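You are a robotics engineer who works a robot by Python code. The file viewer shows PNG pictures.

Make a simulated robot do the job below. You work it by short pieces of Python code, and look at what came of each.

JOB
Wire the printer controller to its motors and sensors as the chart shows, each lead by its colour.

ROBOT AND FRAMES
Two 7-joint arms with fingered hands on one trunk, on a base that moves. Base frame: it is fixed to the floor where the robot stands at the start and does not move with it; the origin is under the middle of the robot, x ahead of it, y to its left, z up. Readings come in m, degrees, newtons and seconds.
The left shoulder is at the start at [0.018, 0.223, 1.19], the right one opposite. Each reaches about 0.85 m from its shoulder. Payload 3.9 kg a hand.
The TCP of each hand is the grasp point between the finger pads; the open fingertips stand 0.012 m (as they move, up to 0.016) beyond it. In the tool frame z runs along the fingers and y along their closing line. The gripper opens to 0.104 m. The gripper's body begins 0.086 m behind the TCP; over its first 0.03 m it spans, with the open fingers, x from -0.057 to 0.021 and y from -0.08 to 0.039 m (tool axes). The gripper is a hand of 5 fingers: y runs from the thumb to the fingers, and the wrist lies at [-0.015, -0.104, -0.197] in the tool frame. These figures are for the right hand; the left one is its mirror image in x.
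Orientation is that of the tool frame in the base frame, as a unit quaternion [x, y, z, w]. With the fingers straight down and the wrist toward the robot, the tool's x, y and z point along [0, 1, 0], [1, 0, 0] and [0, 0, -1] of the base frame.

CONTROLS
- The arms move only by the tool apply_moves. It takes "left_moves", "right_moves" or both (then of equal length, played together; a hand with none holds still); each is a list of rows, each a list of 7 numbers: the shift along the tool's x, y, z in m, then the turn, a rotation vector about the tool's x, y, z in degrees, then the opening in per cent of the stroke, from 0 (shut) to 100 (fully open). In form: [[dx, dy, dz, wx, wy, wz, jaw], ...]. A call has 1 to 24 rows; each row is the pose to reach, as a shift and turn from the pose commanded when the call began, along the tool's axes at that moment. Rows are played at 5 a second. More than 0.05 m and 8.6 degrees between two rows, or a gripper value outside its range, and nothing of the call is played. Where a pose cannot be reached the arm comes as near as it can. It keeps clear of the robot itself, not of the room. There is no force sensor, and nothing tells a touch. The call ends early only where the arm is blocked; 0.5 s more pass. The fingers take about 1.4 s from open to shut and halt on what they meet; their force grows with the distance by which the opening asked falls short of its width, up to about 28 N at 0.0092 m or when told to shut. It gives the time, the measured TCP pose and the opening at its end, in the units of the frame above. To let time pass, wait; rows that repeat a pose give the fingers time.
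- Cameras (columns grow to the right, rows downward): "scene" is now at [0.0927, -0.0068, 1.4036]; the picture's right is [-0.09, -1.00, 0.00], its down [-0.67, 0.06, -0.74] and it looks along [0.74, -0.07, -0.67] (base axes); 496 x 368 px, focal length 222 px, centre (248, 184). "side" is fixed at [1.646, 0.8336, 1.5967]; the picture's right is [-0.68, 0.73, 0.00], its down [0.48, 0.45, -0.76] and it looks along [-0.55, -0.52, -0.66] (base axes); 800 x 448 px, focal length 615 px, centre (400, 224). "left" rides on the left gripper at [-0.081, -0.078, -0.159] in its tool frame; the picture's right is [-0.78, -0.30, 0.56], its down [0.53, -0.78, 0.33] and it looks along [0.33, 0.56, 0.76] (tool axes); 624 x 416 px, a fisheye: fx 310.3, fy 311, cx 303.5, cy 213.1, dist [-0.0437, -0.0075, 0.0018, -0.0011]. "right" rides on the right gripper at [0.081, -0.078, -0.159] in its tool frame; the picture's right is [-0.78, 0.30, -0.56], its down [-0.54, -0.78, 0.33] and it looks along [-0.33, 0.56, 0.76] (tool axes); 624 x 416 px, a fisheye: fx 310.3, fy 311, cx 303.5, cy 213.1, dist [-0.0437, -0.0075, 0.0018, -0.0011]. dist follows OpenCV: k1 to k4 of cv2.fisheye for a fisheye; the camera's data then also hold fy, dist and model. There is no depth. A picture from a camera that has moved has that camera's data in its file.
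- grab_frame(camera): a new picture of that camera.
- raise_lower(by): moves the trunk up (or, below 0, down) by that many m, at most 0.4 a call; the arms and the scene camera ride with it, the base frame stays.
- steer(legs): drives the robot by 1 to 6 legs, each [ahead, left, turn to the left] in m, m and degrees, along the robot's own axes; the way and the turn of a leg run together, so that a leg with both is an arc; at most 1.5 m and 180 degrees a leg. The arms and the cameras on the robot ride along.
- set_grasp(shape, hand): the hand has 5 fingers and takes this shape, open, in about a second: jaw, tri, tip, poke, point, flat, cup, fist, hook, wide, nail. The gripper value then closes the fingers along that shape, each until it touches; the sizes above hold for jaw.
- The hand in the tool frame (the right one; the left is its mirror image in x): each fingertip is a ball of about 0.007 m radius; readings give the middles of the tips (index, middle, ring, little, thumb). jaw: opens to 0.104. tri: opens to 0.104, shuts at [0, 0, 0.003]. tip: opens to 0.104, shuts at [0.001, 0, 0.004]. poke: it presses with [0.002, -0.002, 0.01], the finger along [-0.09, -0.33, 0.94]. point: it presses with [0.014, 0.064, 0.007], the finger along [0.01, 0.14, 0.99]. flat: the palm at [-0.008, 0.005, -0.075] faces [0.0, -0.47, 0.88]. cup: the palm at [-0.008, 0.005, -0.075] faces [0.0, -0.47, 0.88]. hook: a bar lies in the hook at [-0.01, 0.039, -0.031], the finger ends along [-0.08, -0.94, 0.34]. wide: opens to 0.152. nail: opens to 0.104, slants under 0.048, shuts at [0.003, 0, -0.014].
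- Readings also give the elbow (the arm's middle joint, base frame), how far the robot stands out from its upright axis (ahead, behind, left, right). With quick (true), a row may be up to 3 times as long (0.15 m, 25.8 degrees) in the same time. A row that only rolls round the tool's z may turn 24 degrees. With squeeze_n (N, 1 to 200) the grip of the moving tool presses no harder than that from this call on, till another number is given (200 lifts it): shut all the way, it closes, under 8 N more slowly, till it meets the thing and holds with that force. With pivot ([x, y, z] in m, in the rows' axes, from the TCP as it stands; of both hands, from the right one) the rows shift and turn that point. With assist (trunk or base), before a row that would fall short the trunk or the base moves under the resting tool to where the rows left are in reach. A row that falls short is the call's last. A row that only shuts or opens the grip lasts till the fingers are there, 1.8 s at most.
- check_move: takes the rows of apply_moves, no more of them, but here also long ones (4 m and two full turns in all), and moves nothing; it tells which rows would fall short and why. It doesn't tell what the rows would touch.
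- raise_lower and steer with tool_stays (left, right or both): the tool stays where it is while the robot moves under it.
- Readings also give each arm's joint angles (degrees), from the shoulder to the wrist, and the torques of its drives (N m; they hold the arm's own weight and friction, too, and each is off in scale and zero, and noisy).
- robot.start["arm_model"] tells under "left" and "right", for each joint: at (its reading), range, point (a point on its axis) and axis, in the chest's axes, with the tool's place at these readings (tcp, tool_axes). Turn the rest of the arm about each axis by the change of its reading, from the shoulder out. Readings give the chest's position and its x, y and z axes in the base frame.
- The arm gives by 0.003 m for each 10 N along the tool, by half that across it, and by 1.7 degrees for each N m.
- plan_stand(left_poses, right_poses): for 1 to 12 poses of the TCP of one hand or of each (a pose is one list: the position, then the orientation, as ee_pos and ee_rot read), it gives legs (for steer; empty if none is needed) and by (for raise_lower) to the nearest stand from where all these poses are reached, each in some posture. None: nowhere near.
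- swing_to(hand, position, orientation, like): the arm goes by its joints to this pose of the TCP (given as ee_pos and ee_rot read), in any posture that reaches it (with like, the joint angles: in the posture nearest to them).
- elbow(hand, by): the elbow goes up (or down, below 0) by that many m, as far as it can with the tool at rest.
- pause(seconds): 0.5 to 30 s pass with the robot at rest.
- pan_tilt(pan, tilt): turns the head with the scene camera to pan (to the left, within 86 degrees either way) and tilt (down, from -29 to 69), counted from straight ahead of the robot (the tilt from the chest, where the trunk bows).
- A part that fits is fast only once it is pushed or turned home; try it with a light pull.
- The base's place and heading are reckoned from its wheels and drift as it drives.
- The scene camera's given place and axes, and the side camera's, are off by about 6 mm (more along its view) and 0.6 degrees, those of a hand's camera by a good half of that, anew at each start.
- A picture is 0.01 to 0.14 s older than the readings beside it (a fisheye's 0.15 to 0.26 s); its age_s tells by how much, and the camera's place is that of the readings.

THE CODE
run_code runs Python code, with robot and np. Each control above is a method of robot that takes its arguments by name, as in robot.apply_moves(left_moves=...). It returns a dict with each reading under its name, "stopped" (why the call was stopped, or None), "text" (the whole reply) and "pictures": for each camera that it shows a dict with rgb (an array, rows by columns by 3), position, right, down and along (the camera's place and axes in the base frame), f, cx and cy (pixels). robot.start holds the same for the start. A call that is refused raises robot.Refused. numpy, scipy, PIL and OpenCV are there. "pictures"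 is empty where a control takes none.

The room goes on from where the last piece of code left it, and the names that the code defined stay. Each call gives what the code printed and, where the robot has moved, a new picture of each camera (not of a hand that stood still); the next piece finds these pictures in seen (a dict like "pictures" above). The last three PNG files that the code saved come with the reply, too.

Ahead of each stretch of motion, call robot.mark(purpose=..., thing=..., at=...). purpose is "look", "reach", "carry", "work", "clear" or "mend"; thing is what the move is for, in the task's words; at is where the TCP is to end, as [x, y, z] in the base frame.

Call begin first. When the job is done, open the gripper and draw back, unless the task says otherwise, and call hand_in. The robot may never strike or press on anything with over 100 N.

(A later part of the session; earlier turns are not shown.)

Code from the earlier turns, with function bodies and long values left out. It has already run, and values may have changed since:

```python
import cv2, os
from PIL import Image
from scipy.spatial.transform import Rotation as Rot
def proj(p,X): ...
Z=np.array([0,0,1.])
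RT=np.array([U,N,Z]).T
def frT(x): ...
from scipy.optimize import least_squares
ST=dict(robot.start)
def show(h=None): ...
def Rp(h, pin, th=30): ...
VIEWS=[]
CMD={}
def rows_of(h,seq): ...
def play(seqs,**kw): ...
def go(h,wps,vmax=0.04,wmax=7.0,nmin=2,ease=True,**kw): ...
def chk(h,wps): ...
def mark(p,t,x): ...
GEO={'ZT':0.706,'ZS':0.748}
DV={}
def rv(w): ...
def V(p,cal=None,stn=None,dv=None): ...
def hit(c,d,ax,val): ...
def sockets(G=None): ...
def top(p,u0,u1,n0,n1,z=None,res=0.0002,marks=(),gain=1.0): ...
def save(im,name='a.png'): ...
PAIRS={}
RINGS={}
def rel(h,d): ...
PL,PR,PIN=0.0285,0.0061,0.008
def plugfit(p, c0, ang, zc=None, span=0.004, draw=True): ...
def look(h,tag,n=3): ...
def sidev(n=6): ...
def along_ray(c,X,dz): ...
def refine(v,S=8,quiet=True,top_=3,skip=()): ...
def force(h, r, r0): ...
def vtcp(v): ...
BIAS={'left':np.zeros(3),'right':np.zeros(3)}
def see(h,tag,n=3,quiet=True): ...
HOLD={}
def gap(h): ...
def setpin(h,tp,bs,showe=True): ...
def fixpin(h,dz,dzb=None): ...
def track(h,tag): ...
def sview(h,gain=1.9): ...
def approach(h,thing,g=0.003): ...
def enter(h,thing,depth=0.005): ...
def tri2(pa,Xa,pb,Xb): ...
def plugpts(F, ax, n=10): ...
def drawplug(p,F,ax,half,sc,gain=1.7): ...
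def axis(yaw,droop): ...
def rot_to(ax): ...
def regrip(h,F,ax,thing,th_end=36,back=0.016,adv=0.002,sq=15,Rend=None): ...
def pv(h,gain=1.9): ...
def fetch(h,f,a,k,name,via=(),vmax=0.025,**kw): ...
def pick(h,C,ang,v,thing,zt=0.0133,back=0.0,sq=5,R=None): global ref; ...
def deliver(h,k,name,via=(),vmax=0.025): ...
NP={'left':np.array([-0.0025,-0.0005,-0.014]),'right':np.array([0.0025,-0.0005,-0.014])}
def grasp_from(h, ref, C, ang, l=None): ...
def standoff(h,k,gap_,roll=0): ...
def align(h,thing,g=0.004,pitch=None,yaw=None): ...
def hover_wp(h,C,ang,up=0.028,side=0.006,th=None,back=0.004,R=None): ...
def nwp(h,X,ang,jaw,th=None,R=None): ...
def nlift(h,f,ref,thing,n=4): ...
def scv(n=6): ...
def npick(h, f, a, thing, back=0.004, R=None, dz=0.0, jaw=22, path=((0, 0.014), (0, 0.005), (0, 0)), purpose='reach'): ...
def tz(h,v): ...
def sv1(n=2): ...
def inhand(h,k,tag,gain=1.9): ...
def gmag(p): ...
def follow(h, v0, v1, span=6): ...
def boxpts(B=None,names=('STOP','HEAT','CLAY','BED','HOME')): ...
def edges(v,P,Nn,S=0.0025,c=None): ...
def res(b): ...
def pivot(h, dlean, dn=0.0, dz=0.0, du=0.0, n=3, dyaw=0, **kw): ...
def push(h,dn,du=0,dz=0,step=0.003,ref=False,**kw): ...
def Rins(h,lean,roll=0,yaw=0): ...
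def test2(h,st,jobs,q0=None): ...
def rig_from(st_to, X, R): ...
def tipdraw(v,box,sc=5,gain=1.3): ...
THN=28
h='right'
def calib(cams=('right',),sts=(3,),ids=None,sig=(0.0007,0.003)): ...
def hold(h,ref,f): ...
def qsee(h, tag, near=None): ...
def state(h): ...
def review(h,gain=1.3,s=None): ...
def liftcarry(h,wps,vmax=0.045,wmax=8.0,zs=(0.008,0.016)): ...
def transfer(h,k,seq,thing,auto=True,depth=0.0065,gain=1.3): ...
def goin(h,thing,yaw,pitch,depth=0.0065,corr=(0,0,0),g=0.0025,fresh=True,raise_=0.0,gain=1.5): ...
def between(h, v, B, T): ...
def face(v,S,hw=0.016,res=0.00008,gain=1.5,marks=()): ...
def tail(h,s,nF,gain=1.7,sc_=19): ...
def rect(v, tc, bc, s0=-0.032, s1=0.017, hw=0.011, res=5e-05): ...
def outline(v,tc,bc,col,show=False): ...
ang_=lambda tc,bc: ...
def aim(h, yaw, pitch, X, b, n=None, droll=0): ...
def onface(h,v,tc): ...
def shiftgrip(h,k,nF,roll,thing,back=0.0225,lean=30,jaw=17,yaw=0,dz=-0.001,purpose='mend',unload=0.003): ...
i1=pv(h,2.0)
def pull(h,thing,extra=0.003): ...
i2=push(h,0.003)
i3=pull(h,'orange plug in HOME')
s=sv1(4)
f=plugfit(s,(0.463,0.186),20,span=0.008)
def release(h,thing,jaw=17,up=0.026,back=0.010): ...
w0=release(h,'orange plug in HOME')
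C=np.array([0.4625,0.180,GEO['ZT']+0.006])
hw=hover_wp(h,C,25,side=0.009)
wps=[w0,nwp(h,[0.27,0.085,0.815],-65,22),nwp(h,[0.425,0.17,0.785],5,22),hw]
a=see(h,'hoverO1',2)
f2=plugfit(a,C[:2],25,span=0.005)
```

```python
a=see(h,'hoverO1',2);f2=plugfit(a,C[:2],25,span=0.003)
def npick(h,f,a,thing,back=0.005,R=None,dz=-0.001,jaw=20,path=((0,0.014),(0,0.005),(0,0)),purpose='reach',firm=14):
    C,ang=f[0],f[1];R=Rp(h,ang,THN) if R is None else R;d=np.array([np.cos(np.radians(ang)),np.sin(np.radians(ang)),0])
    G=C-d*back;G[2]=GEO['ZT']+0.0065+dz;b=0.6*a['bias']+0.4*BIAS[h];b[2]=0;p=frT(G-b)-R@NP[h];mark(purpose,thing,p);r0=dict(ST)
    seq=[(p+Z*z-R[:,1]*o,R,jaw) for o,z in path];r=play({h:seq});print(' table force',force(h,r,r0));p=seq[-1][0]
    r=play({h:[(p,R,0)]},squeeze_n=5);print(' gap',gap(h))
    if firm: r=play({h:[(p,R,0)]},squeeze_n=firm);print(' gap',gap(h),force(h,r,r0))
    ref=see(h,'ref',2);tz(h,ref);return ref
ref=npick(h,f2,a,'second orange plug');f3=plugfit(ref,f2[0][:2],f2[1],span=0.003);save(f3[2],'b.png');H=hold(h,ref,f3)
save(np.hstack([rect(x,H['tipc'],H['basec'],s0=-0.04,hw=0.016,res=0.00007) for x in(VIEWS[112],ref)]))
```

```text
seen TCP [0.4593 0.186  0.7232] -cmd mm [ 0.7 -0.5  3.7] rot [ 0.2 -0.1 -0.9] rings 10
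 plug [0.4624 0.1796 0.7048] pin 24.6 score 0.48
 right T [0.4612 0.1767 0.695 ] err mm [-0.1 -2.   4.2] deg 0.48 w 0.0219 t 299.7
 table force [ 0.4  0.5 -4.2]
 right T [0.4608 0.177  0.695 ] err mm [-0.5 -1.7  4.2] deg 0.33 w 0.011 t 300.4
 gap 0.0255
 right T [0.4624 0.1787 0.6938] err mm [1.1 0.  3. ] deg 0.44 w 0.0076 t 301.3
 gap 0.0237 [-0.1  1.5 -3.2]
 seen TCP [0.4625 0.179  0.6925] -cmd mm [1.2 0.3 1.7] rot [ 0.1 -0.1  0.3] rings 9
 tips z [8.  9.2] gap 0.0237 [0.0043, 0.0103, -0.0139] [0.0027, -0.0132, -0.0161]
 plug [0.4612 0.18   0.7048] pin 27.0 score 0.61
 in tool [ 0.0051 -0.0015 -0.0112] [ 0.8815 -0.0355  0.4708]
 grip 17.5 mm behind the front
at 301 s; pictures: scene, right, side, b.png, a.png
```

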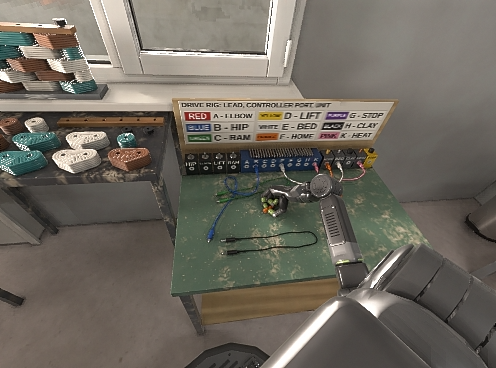

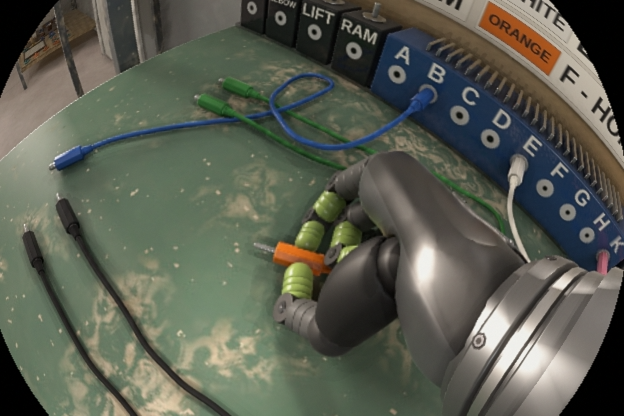

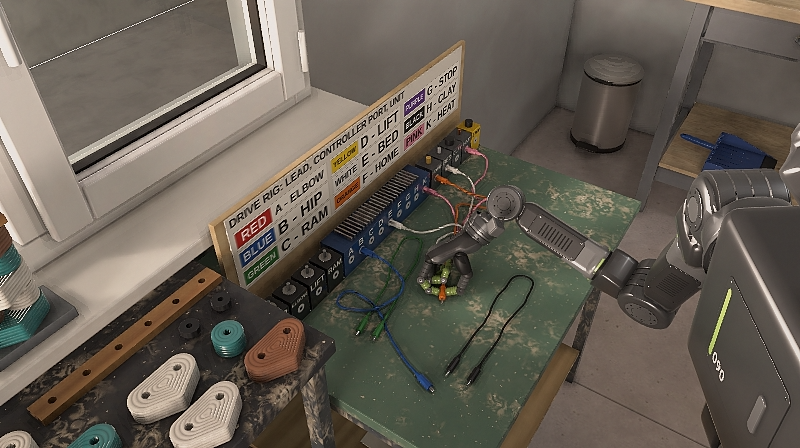

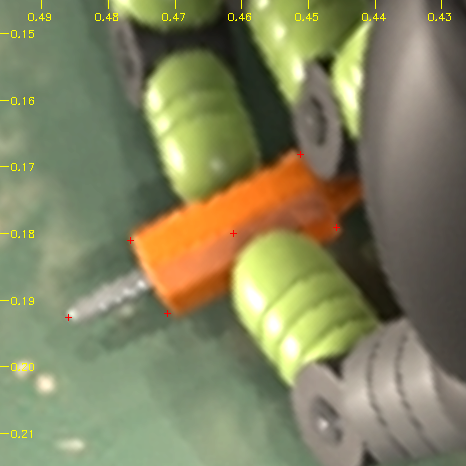

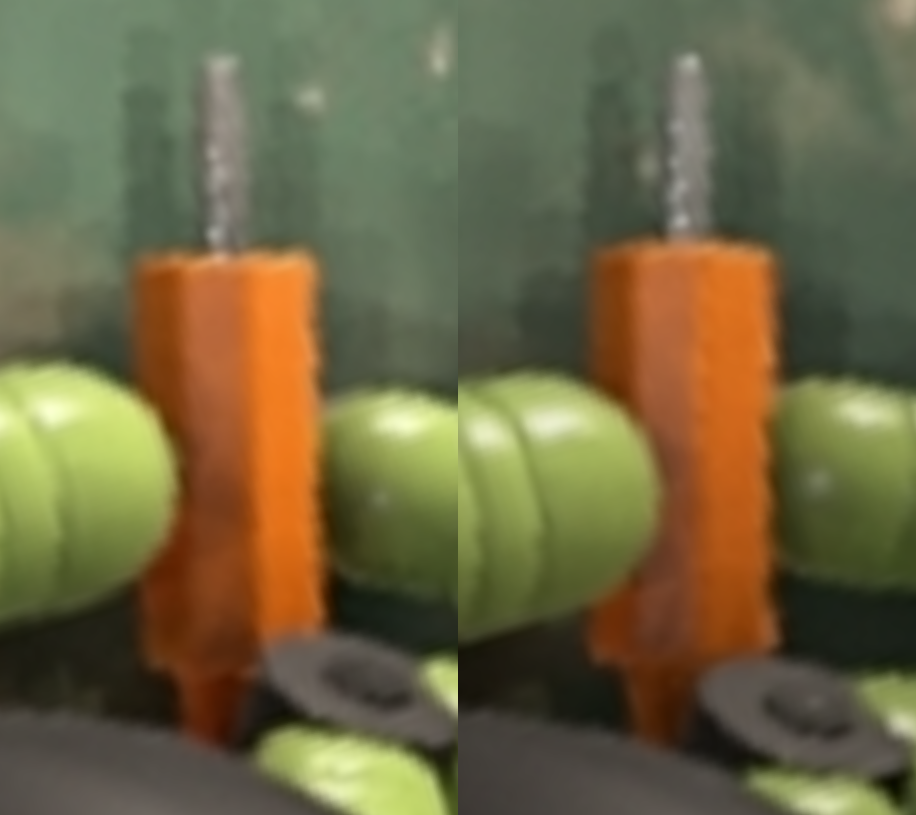

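```python
def fit_pose(v,useR=True,useT=True,sp=0.003,sr=0.02,only=None):
    i0=v['id'];SK=sockets();prs=[(i,hit(V(VIEWS[i]),m[0],2,GEO['ZT']),m[1]) for (i,j),m in PAIRS.items() if j==i0 and (only is None or i in only)]
    def res(d,parts=False):
        c=V(v,dv=d);out=[d/np.r_[[sp]*3,[sr]*3]]
        if useT:
            for i,X,dd in prs:
                e=(X-c['position'])@c['R'];out.append(((e/np.linalg.norm(e,axis=1)[:,None]-dd)*c['f']/0.6).ravel())
        if useR:
            for k,o_ in RINGS[i0].items():
                e=(SK[k]-c['position'])@c['R'];out.append((e/np.linalg.norm(e)-o_[0])*c['f']/0.15)
        return np.concatenate(out)
    s_=least_squares(res,np.zeros(6),x_scale=.001,loss='soft_l1',f_scale=2);old=DV[i0];DV[i0]=s_.x;p,Rt=vtcp(v);DV[i0]=old
    return ((p-v['cmd'])*1000).round(1),(s_.x*1000).round(1),round(float(np.sqrt(np.mean(s_.fun[6:]**2))),2)
for x in(VIEWS[111],VIEWS[112],a,ref):
    print(x['tag'],[(i,VIEWS[i]['tag'],len(m[0])) for (i,j),m in PAIRS.items() if j==x['id']],list(RINGS[x['id']]))
    print('  R',fit_pose(x,useT=False),'\n  T',fit_pose(x,useR=False),'\n  both',fit_pose(x))
```

```text
hoverO2 [(3, 'side0', 63), (11, 'Bstand', 20), (17, 'Bstand2b', 16), (22, 'Bregrip', 15), (23, 'Bpush', 15)] ['HOME', 'H', 'G', 'F', 'D', 'C', 'A', 'RAM', 'LIFT', 'ELBOW', 'HIP']
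  R (array([ 1.1, -0.3,  0.3]), array([ 0.5,  0.3,  0.2, -2.5, -1. , -1.4]), 0.24) 
  T (array([ 1.6, -0.3, -0.1]), array([-0.2,  0.3,  0.6, -2.3, -0. , -1.2]), 0.84) 
  both (array([ 1.4, -0.2,  0.1]), array([-0.2,  0.4,  0.3, -2. ,  0.6, -1. ]), 0.83)
ref [(111, 'hoverO2', 60), (3, 'side0', 60), (11, 'Bstand', 25)] ['HOME', 'H', 'G', 'F', 'D', 'C', 'A', 'RAM', 'LIFT']
  R (array([ 2.1, -0.1,  2.3]), array([-0.6, -0.4,  0.2,  0.1,  1. , -0.3]), 0.17) 
  T (array([2.3, 0.4, 3.1]), array([-1.1, -1.2, -0.6, -3.1,  1.9,  0.1]), 0.41) 
  both (array([2.3, 0.3, 2.9]), array([-0.8, -1.1, -0.4, -2.7,  0.8,  0.3]), 0.42)
hoverO1 [(126, 'hoverO1', 78), (3, 'side0', 75), (112, 'ref', 55)] ['H', 'G', 'F', 'D', 'C', 'A', 'RAM', 'LIFT', 'ELBOW', 'HIP']
  R (array([ 0.4, -0.9,  2.2]), array([ 0.5,  0. , -0.3,  1.8, 10.4, 10.9]), 0.18) 
  T (array([ 0.8, -0.5,  3.6]), array([ 0.8, -1.9, -1.4, -4.5,  7.2, 13.7]), 0.23) 
  both (array([ 0.7, -0.5,  3.7]), array([ 0.9, -1.9, -1.4, -4.4,  7.1, 13.5]), 0.25)
ref [(126, 'hoverO1', 58), (111, 'hoverO2', 52), (112, 'ref', 51)] ['H', 'G', 'F', 'D', 'C', 'A', 'RAM', 'LIFT', 'ELBOW']
  R (array([1.1, 0.1, 1.5]), array([ 0.7, -0. ,  0.8, -1. , -0.9, -0.8]), 0.21) 
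  T (array([1.2, 0.4, 1.8]), array([ 0.4, -0.4,  0.4, -2.4, -0.3, -0.3]), 0.26) 
  both (array([1.2, 0.3, 1.7]), array([ 0.5, -0.3,  0.5, -2.2, -1. , -0.2]), 0.27)
at 301 s; pictures: none, as the robot has not moved
```

```python
def transfer(h,k,seq,thing,gain=1.6):
    H=HOLD[h];H['k']=k;mark('carry',thing,seq[-1][0]);r=play({h:seq});s=sv1(1);v=see(h,k+'stand',1);H['v']=v;H['s']=s;T,B,y_,p_=state(h);S=sockets()[k]
    print(' gap',gap(h),ST[h+'_fingertips'][0],ST[h+'_fingertips'][4],'if rigid: tip-socket',((T-S)*1000).round(1),'yaw,pitch',round(y_,1),round(p_,1),'cam',V(v)['position'])
    zc=H['zc']=T[2];H['org']=(S[0]+0.025,-0.008);c=V(v)
    im=top(v,S[0]-0.025,S[0]+0.025,-0.008,0.06,z=zc,res=0.0001,gain=gain,marks=[S,T,along_ray(c,B,zc-B[2])])[:660];save(np.hstack([im,sideplug(h,s,T,B)]),'a.png')
    save(np.hstack([np.clip(rect(x,H['tipc'],H['basec'],s0=-0.04,s1=0.019,hw=0.016,res=0.00007)*g_,0,255).astype(np.uint8) for x,g_ in((H['ref'],1.0),(v,gain))]),'b.png')
def sideplug(h,s,T,B,sc_=22,gain=1.8,wd=20,ht=15):
    H=HOLD[h];c=V(H['v']);cs=V(s);ax=(T-B)/np.linalg.norm(T-B);q=proj(cs,B-ax*0.012).round().astype(int);bx=(q[0]-wd,q[1]-ht,q[0]+wd,q[1]+ht)
    im=np.clip(np.array(Image.fromarray(s['rgb']).crop(bx).resize((2*wd*sc_,2*ht*sc_),Image.BICUBIC))*gain,0,255).astype(np.uint8)
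    def dot(X,r,col): q=(proj(cs,X)+.5-bx[:2])*sc_;cv2.circle(im,(int(q[0]),int(q[1])),r,col,-1)
    for X in plugpts(B,ax,16): dot(X,2,(0,255,255))
    for X in(T,B,B-ax*PL,B-ax*(PL+0.011)):
        for dz in(-6,-3,0,3,6): dot(along_ray(c,X,dz/1000),4 if dz==0 else 2,(255,0,0) if dz<=0 else (255,255,0))
    for X in sockets().values(): dot(X,3,(255,255,255))
    return im
so=standoff(h,'F',0.010,roll=-24)
via=[nwp(h,[0.44,0.16,0.765],5,0),nwp(h,[0.375,0.10,0.787],-55,0,R=Rins(h,THN,-10,35)),nwp(h,[0.343,0.052,0.762],-90,0,R=Rins(h,THN,-23,0))]
seq=liftcarry(h,via+[so],vmax=0.035);print(len(seq));r=robot.check_move(right_moves=rows_of(h,seq));t=r['text'].split('\n')[0];print(t)
if 'every row' in t: transfer(h,'F',seq,'orange plug to port F')
```

```text
20
every row is in reach
 right T [0.3444 0.0354 0.7269] err mm [ 0.1 -0.4 -0.3] deg 0.28 w 0.0071 t 305.8
 seen TCP [0.3456 0.038  0.7265] -cmd mm [ 1.3  2.2 -0.8] rot [ 0.  -0.1  0.3] rings 3
 gap 0.0221 [0.0034, 0.0096, -0.0135] [0.003, -0.0125, -0.0149] if rigid: tip-socket [ 0.8 10.8 -0.6] yaw,pitch 0.3 -0.1 cam [0.3464 0.0413 0.9194]
at 306 s; pictures: scene, right, side, a.png, b.png
```

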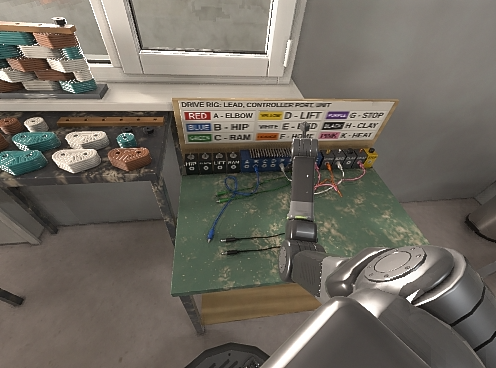

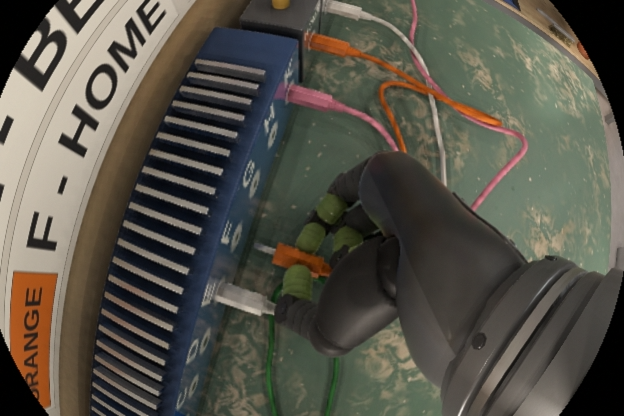

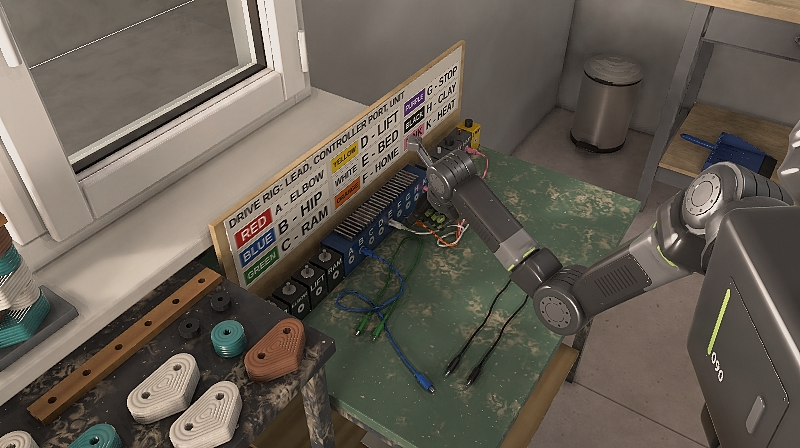

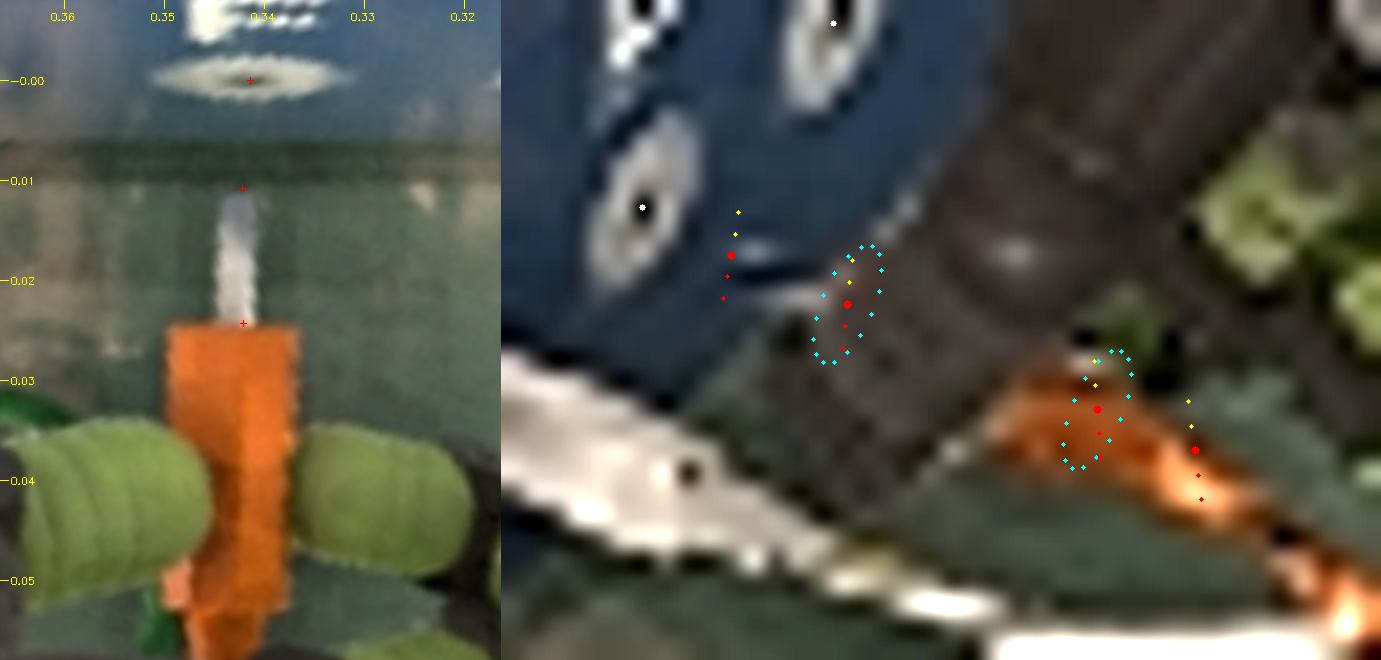

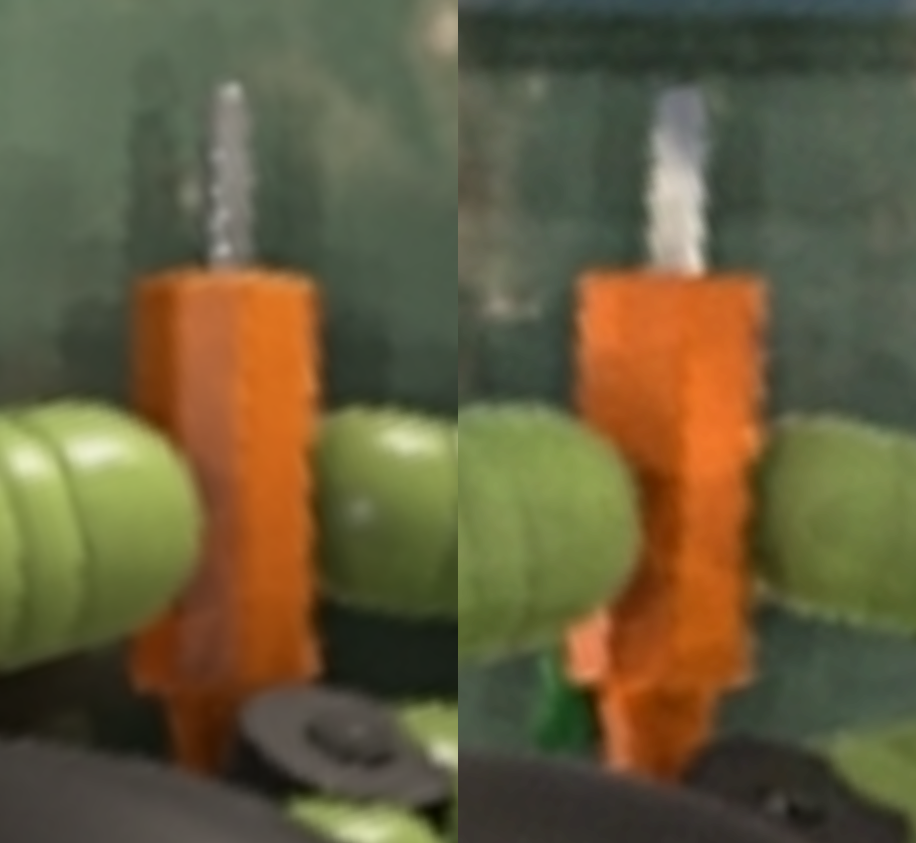

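```python
def goin(h,thing,yaw,pitch,depth=0.006,corr=(0,0,0),g=0.0025,fresh=True,raise_=0.0,gain=1.6,droll=0):
    H=HOLD[h];v0=H['v'];c=V(v0);S=sockets()[H['k']]
    if fresh:
        v1=look(h,'fresh',1);tc,bc=follow(h,v0,v1,span=2);d=tc-H['tipc'];print(' crept',(c['R']@d*1000).round(1))
        if np.linalg.norm(d)>0.0015: H['v']=v1;refine(v1);v1['cmd']=v0['cmd'];v1['bias']=v0['bias'];review(h,gain);return False
    T=c['position']+c['R']@H['tipc']+np.array(corr);print(' tip-socket',((T-S)*1000).round(1))
    Q=rv([0,np.radians(droll),0])@rot_to(axis(yaw,pitch)).T;p,_=vtcp(v0);b=v0['bias'];w=Rot.from_matrix(Q).as_rotvec();R0_=CMD[h][1]
    n=max(2,int(np.ceil(np.degrees(np.linalg.norm(w))/5)));seq=[]
    for i in range(1,n+1):
        t=i/n;tl=min(1,1.5*t);Qi=rv(w*tl);Ti=T+(S+[0,g,0]-T)*[tl,t,tl];seq.append((frT(Ti+Qi@(p-T)-b),RT@Qi@RT.T@R0_,0))
    pe,Re,_=seq[-1]
    for t in(.3,.65,1): seq.append((pe+RT@np.array([0,-(g+depth)*t,raise_*max(0,t-.3)/.7]),Re,0))
    mark('work',thing,seq[-1][0]);H['r0']=dict(ST);r=play({h:seq});H['F']=force(h,r,H['r0']);print(' force',H['F'],'gap',gap(h))
    s=sv1(1);v=see(h,'in',1);c=V(v);H['v']=v;H['e']=c['position']+c['R']@H['tipc']-S;H['b']=c['position']+c['R']@H['basec'];print(' tip-socket',(H['e']*1000).round(1))
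    save(np.hstack([sview(h,gain),sideplug(h,s,S+H['e'],H['b'],sc_=19)]));return True
setpin(h,(238,189),(234,325),showe=False);fixpin(h,-0.5,-1.1);goin(h,'orange plug into port F',yaw=-1.4,pitch=2.5)
```

```text
tip-socket [ 1.2 10.8 -1.1]
 follow [-0.   0.2  1.1] [-0.   0.2  1.1] 0.57 0.57
 crept [-0.  0. -0.]
 tip-socket [ 1.2 10.8 -1.1]
 right T [0.3425 0.0204 0.7301] err mm [0.  0.9 0.6] deg 0.35 w 0.0058 t 307.4
 force [ 0.7 -4.9  0.9] gap 0.0225
 seen TCP [0.3432 0.0224 0.7296] -cmd mm [0.8 2.9 0.1] rot [-0.1 -0.3 -0. ] rings 0
 tip-socket [-0.7 -5.3  0.9]
at 307 s; pictures: scene, right, side, a.png
```

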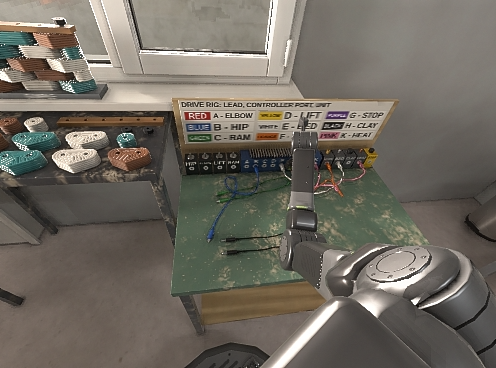

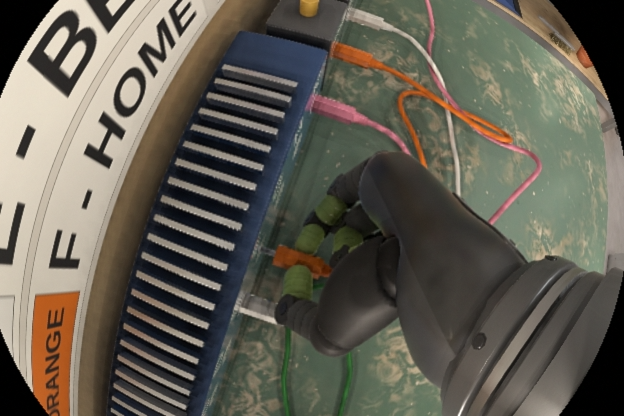

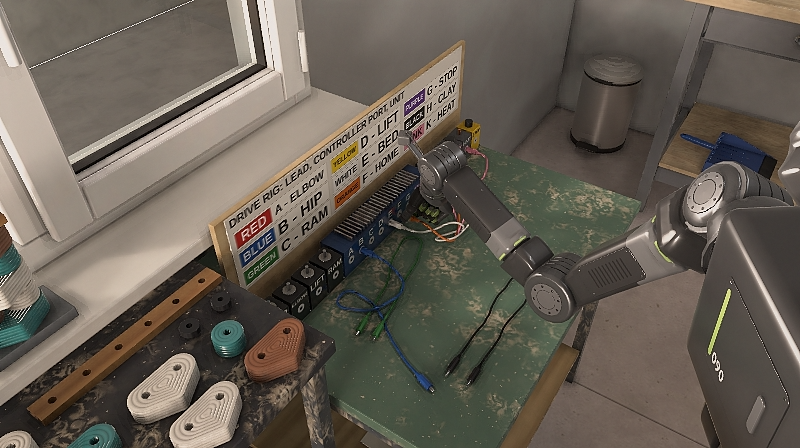

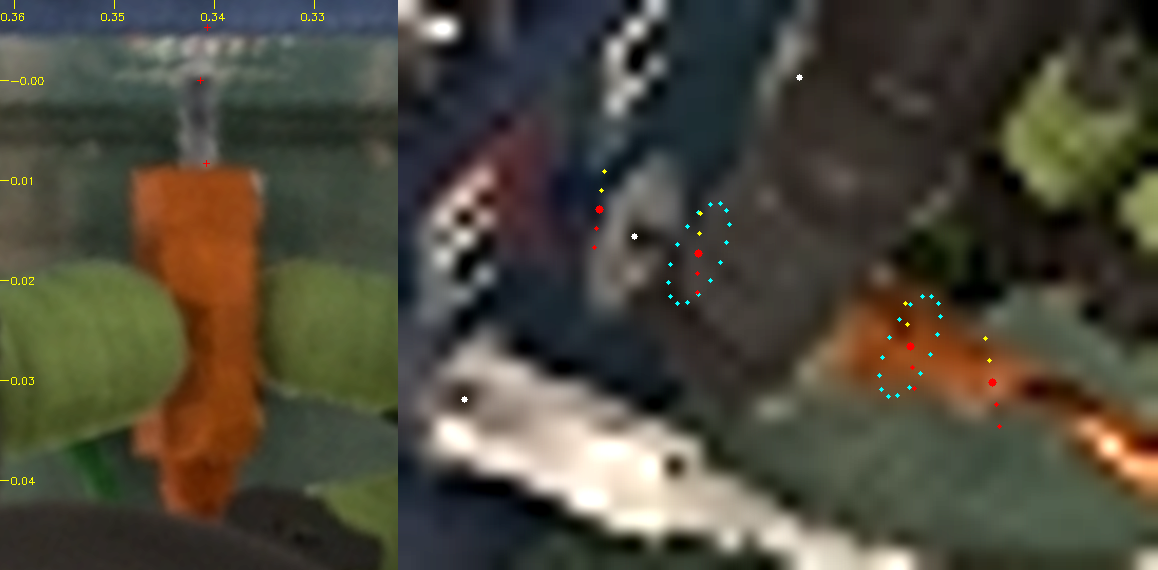

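```python
def home(h,thing,rem,dz=0.0,du=0.0,target=23.0,gain=1.6):
    H=HOLD[h];R=CMD[h][1];d=rem+max(0,(15+H['F'][1]))/1650;mark('work','press '+thing+' home',rel(h,[0,-d-0.004,0]));n=int(np.ceil(d/0.004))
    r=play({h:[(rel(h,[du*min(1,2*(i+1)/n),-d*(i+1)/n,dz*min(1,2*(i+1)/n)]),R,0) for i in range(n)]},squeeze_n=22);H['F']=force(h,r,H['r0']);print(' force',H['F'],'gap',gap(h))
    if 10<-H['F'][1]<target-1.5 and gap(h)>0.0195:
        d=(target+H['F'][1])/1650+0.0008;n=int(np.ceil(d/0.004));r=play({h:[(rel(h,[0,-d*(i+1)/n,0]),R,0) for i in range(n)]});H['F']=force(h,r,H['r0']);print(' force',H['F'],'gap',gap(h))
    H['v']=see(h,'push',1);return pv(h,gain)
i1=home(h,'orange plug in F',0.0095,dz=-0.0006,du=0.0003);save(i1)
```

```text
right T [0.3432 0.0081 0.7282] err mm [ 0.5  4.2 -0.7] deg 0.33 w 0.0056 t 308.6
 force [  0.2 -13.2   1.2] gap 0.0215
 right T [0.3426 0.0071 0.7303] err mm [-0.1 10.   1.4] deg 0.38 w 0.0056 t 309.5
 force [ -1.8 -25.8  -0.2] gap 0.0218
 seen TCP [0.3439 0.0083 0.7288] -cmd mm [ 1.1 11.2 -0.1] rot [ 0.3 -0.4 -0.2] rings 0
at 310 s; pictures: scene, right, side, a.png
```

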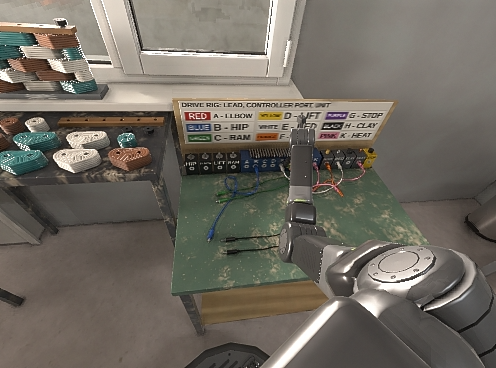

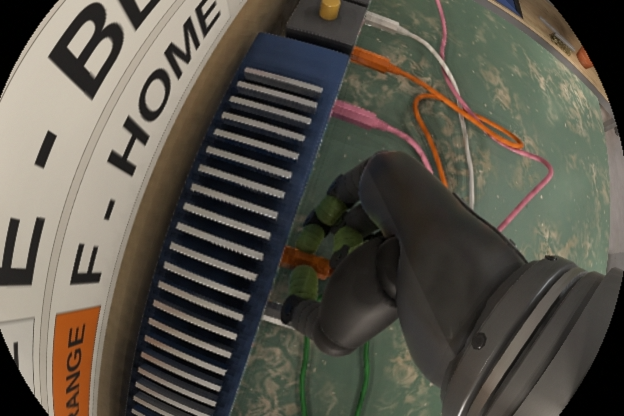

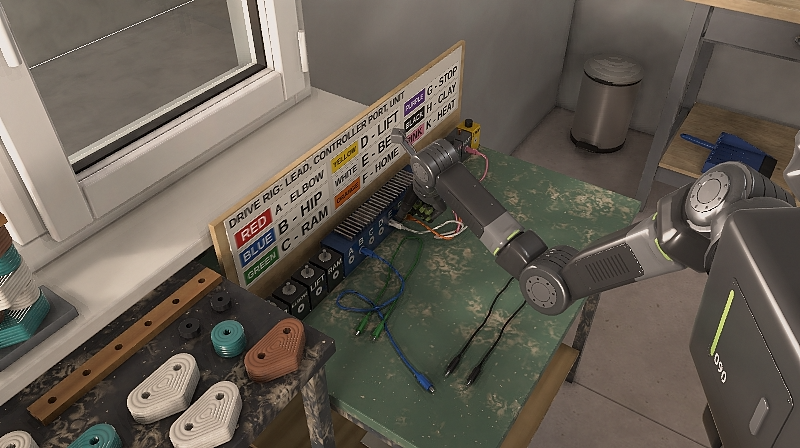

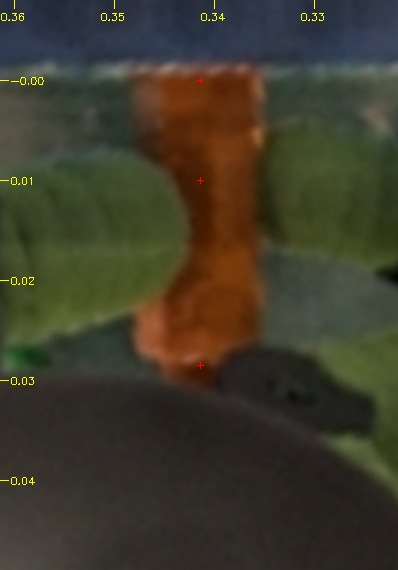

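```python
i2=pull(h,'orange plug in F');save(np.hstack([i1,i2]),'a.png');fB=plugfit(a,(0.594,0.323),0,span=0.006);fB1=plugfit(a,(0.594,0.284),0,span=0.006);save(np.hstack([fB[2],fB1[2]]),'b.png')
```

```text
right T [0.3444 0.0089 0.73  ] err mm [ 1.1 -4.8  1. ] deg 0.49 w 0.0045 t 310.4
 pull force [3.8 8.9 3.6] gap 0.0216
 seen TCP [0.3443 0.01   0.7292] -cmd mm [ 0.9 -3.7  0.2] rot [-0.2 -0.4 -0.1] rings 0
 plug [0.5975 0.3222 0.7048] pin 1.7 score 0.51
 plug [0.5991 0.2822 0.7048] pin 3.7 score 0.55
at 310 s; pictures: scene, right, left, side, a.png, b.png
```

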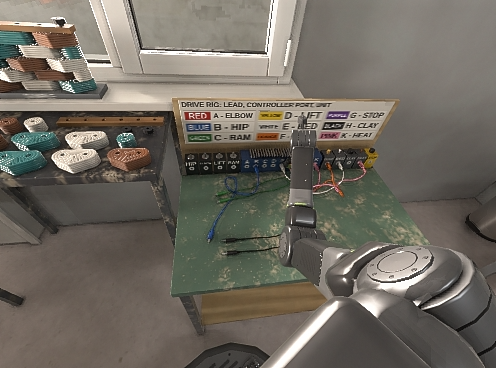

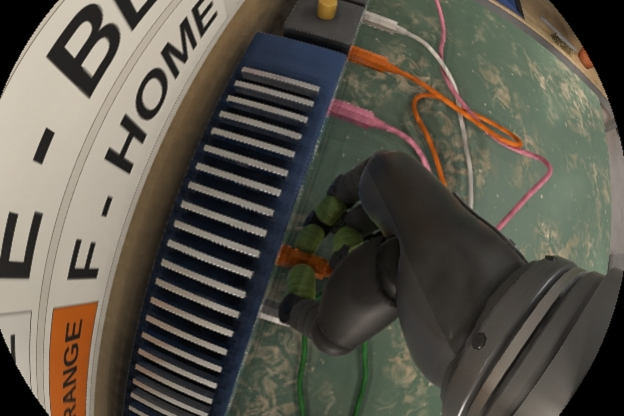

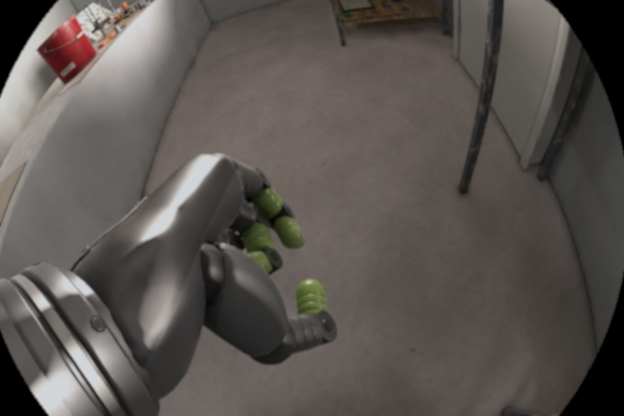

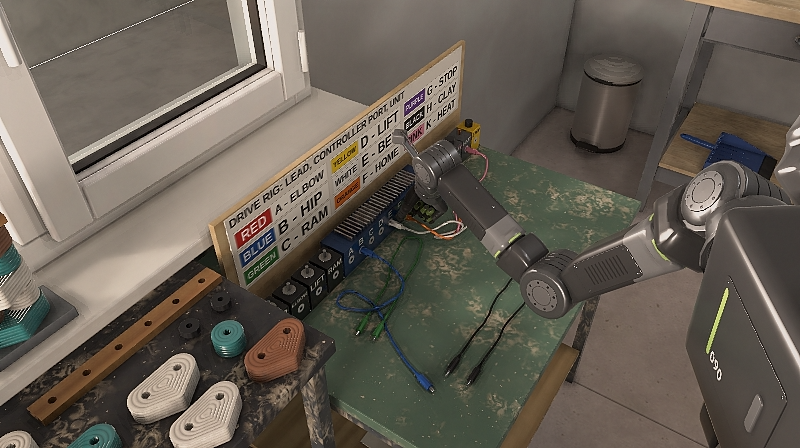

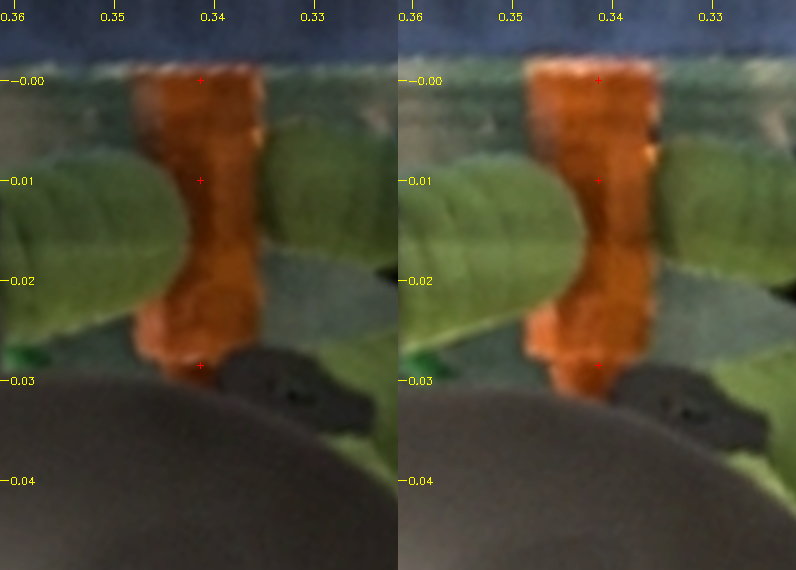

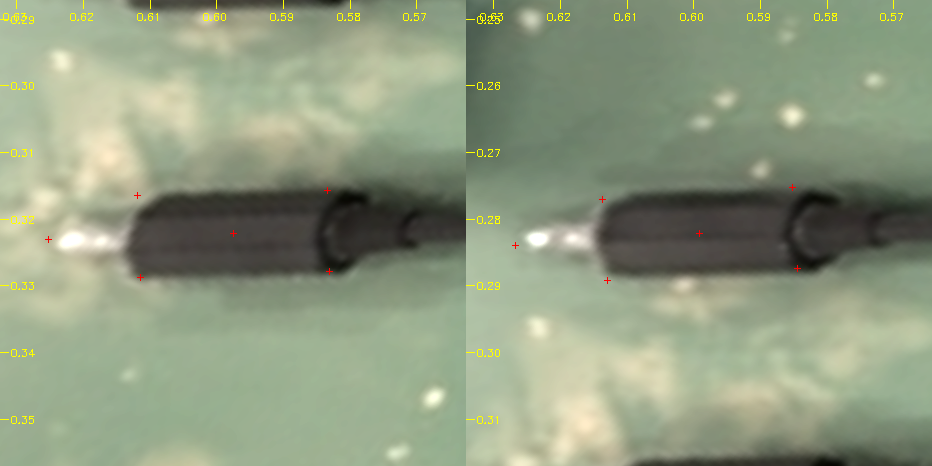

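```python
def pull(h,thing,extra=0.003):
    H=HOLD[h];R=CMD[h][1];x=-H['F'][1]/2200+extra;lat=-H['F']/1650*[0.0,0,0.3];mark('work','light pull on '+thing,rel(h,[0,x,0]))
    r=play({h:[(rel(h,(lat+[0,x,0])*t),R,0) for t in(.45,.8,1)]});print(' pull force',force(h,r,H['r0']),'gap',gap(h));H['v']=see(h,'pull',1);return pv(h)
w0=release(h,'orange plug in F')
C=np.array([0.594,0.3225,GEO['ZT']+0.006]);hw=hover_wp(h,C,0,side=0.003);hw=(hw[0],hw[1],20);mark('reach','black plug',hw[0])
wps=[w0,nwp(h,[0.40,0.12,0.80],-60,20,R=Rins(h,THN,-12,28)),nwp(h,[0.56,0.29,0.775],-10,20),hw];chk(h,wps)
r=go(h,wps,vmax=0.042,wmax=7.8);a=see(h,'hoverB2',2);f2=plugfit(a,C[:2],0,span=0.004);save(f2[2],'b.png');show(h)
```

```text
right T [0.3456 0.0119 0.729 ] err mm [2.2 0.2 0. ] deg 0.35 w 0.0088 t 311.1
every row is in reach
 right T [0.5934 0.3247 0.7228] err mm [-0.2  1.   3.2] deg 0.4 w 0.0213 t 315.1
 seen TCP [0.5943 0.3245 0.722 ] -cmd mm [0.6 0.8 2.4] rot [-0.1 -0.2 -0.1] rings 9
 plug [0.594  0.3219 0.7048] pin 1.3 score 0.54
right T [0.5934 0.3247 0.7228] w 0.0213 q [-22.1, 14.6, 3.0, 138.7, 9.2, -64.3, 49.5] elb [0.3042 0.6584 0.8069]
base [0.6173 0.7284] -60.2 chest [0.6178 0.7309 1.0987] stop None t 315.1
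at 315 s; pictures: scene, right, side, b.png
```

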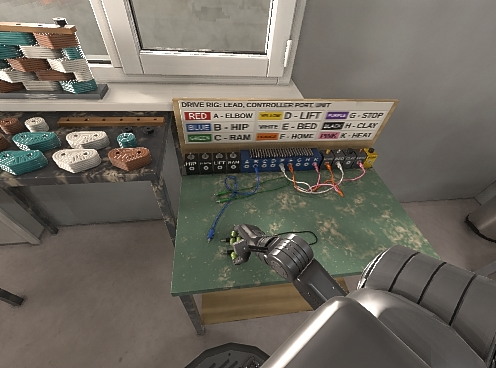

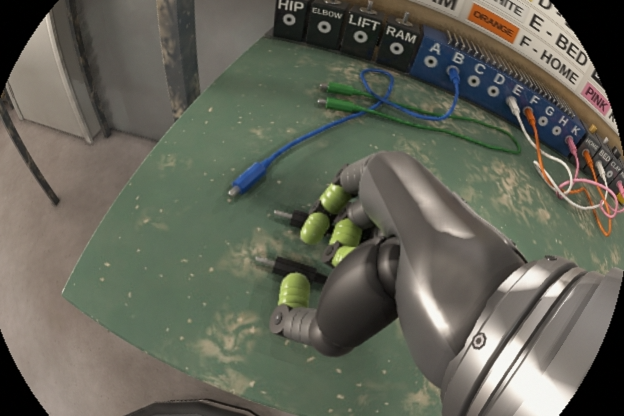

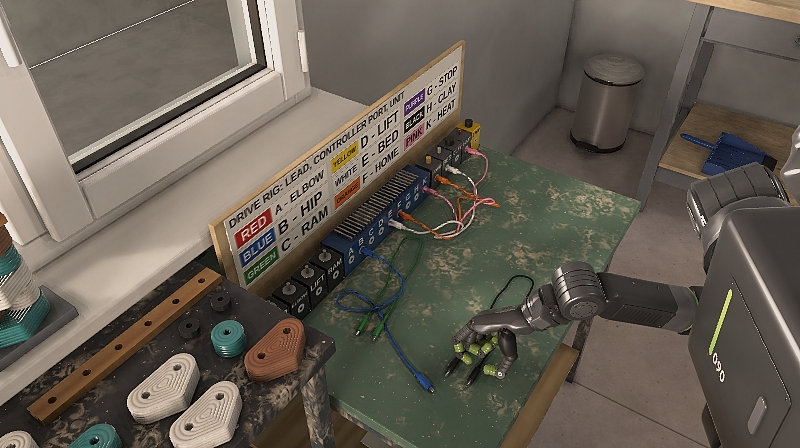

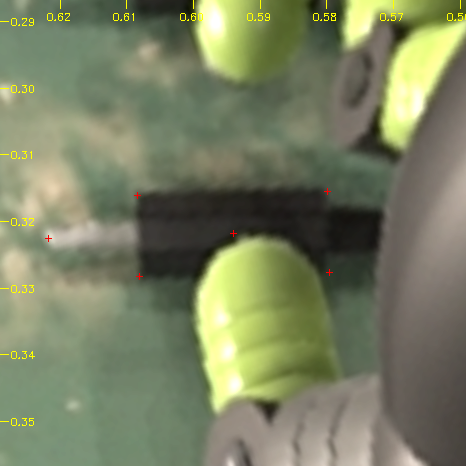

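```python
ref=npick(h,f2,a,'black plug',dz=-0.002,jaw=19,path=((0.001,0.015),(0.001,0.006),(0.0005,0)));f3=plugfit(ref,f2[0][:2],f2[1],span=0.003);save(f3[2],'b.png');H=hold(h,ref,f3)
so=standoff(h,'CLAY',0.010,roll=-6)
via=[nwp(h,[0.55,0.30,0.78],-12,0),nwp(h,[0.30,0.15,0.835],-55,0),nwp(h,[0.115,0.055,0.785],-90,0,R=Rins(h,THN,-5,2))]
seq=liftcarry(h,via+[so],vmax=0.04);print(len(seq));r=robot.check_move(right_moves=rows_of(h,seq));print(r['text'].split('\n')[0])
```

```text
right T [0.5934 0.3222 0.6925] err mm [0.7 1.3 2.7] deg 0.63 w 0.0205 t 316.0
 table force [ 1.2 -0.8 -5.5]
 right T [0.5933 0.3221 0.6934] err mm [0.6 1.2 3.6] deg 0.73 w 0.0117 t 316.9
 gap 0.0242
 right T [0.5917 0.3231 0.6942] err mm [-0.9  2.2  4.4] deg 0.48 w 0.0079 t 317.6
 gap 0.0221 [-0.3  0.4 -2.5]
 seen TCP [0.5939 0.3222 0.6926] -cmd mm [1.2 1.4 2.9] rot [-0.3 -0.3  0. ] rings 7
 tips z [9.1 9.8] gap 0.0221 [0.0049, 0.0092, -0.0146] [0.0038, -0.0128, -0.0162]
 plug [0.5941 0.3243 0.7048] pin 3.0 score 0.54
 in tool [ 0.006  -0.002  -0.0106] [ 0.88   -0.0286  0.474 ]
 grip 18.0 mm behind the front
21
right hand would fall short: row 5, 6, 7, 8 (row 5: joint 4 at its end (1 is at the shoulder); short by 0.018 m and 3.0 degrees; another posture of the arm reaches the last pose; with assist the robot looks for a place from which the rows are in reach)
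at 318 s; pictures: scene, right, side, b.png
```

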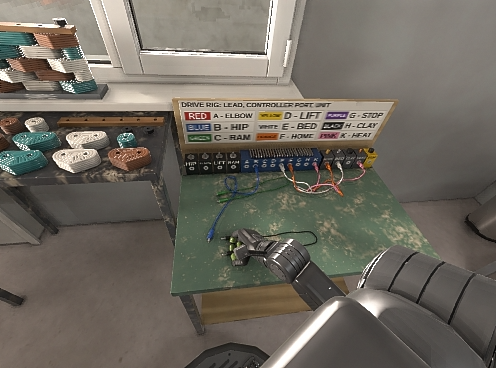

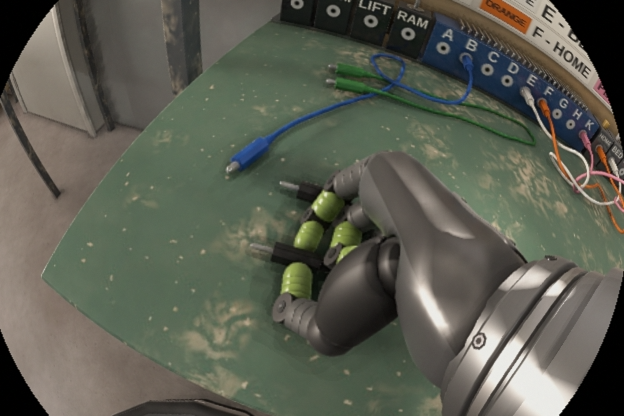

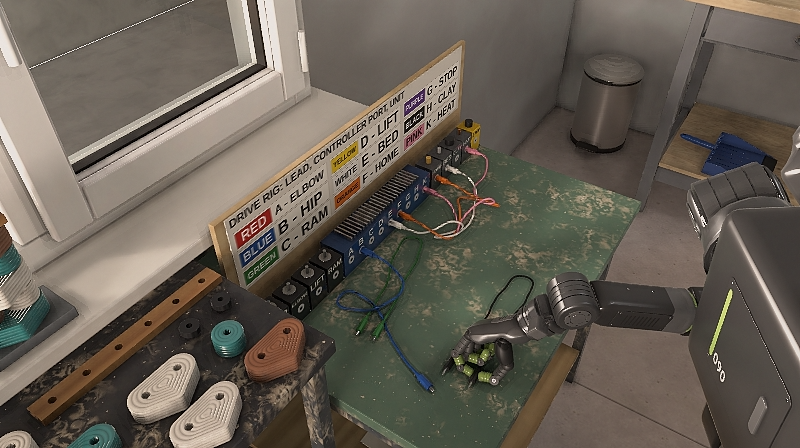

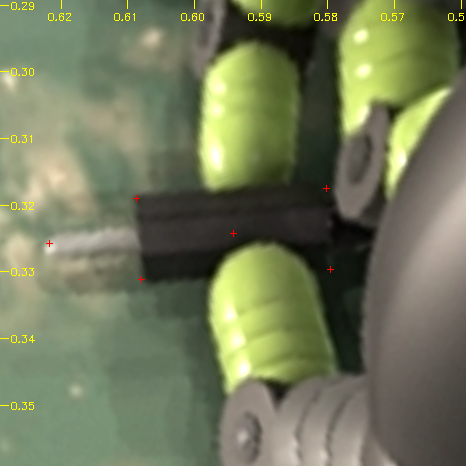

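```python
via=[nwp(h,[0.565,0.265,0.755],-6,0),nwp(h,[0.33,0.125,0.83],-50,0),nwp(h,[0.115,0.055,0.785],-90,0,R=Rins(h,THN,-5,2))]
seq=liftcarry(h,via+[so],vmax=0.04);print(len(seq));r=robot.check_move(right_moves=rows_of(h,seq));t=r['text'].split('\n')[0];print(t)
if 'every row' in t: transfer(h,'CLAY',seq,'black plug to CLAY',gain=1.9)
```

```text
21
every row is in reach
 right T [0.0918 0.0364 0.7264] err mm [-0.7 -0.4 -0.4] deg 0.38 w 0.006 t 322.3
 seen TCP [0.0927 0.0354 0.7274] -cmd mm [ 0.2 -1.4  0.6] rot [-0.2 -0.3  0.1] rings 0
 gap 0.0219 [0.0038, 0.0084, -0.014] [0.0033, -0.0135, -0.0147] if rigid: tip-socket [-0.5  7.3  0.9] yaw,pitch 0.2 -0.1 cam [0.1524 0.0403 0.9109]
at 322 s; pictures: scene, right, side, a.png, b.png
```

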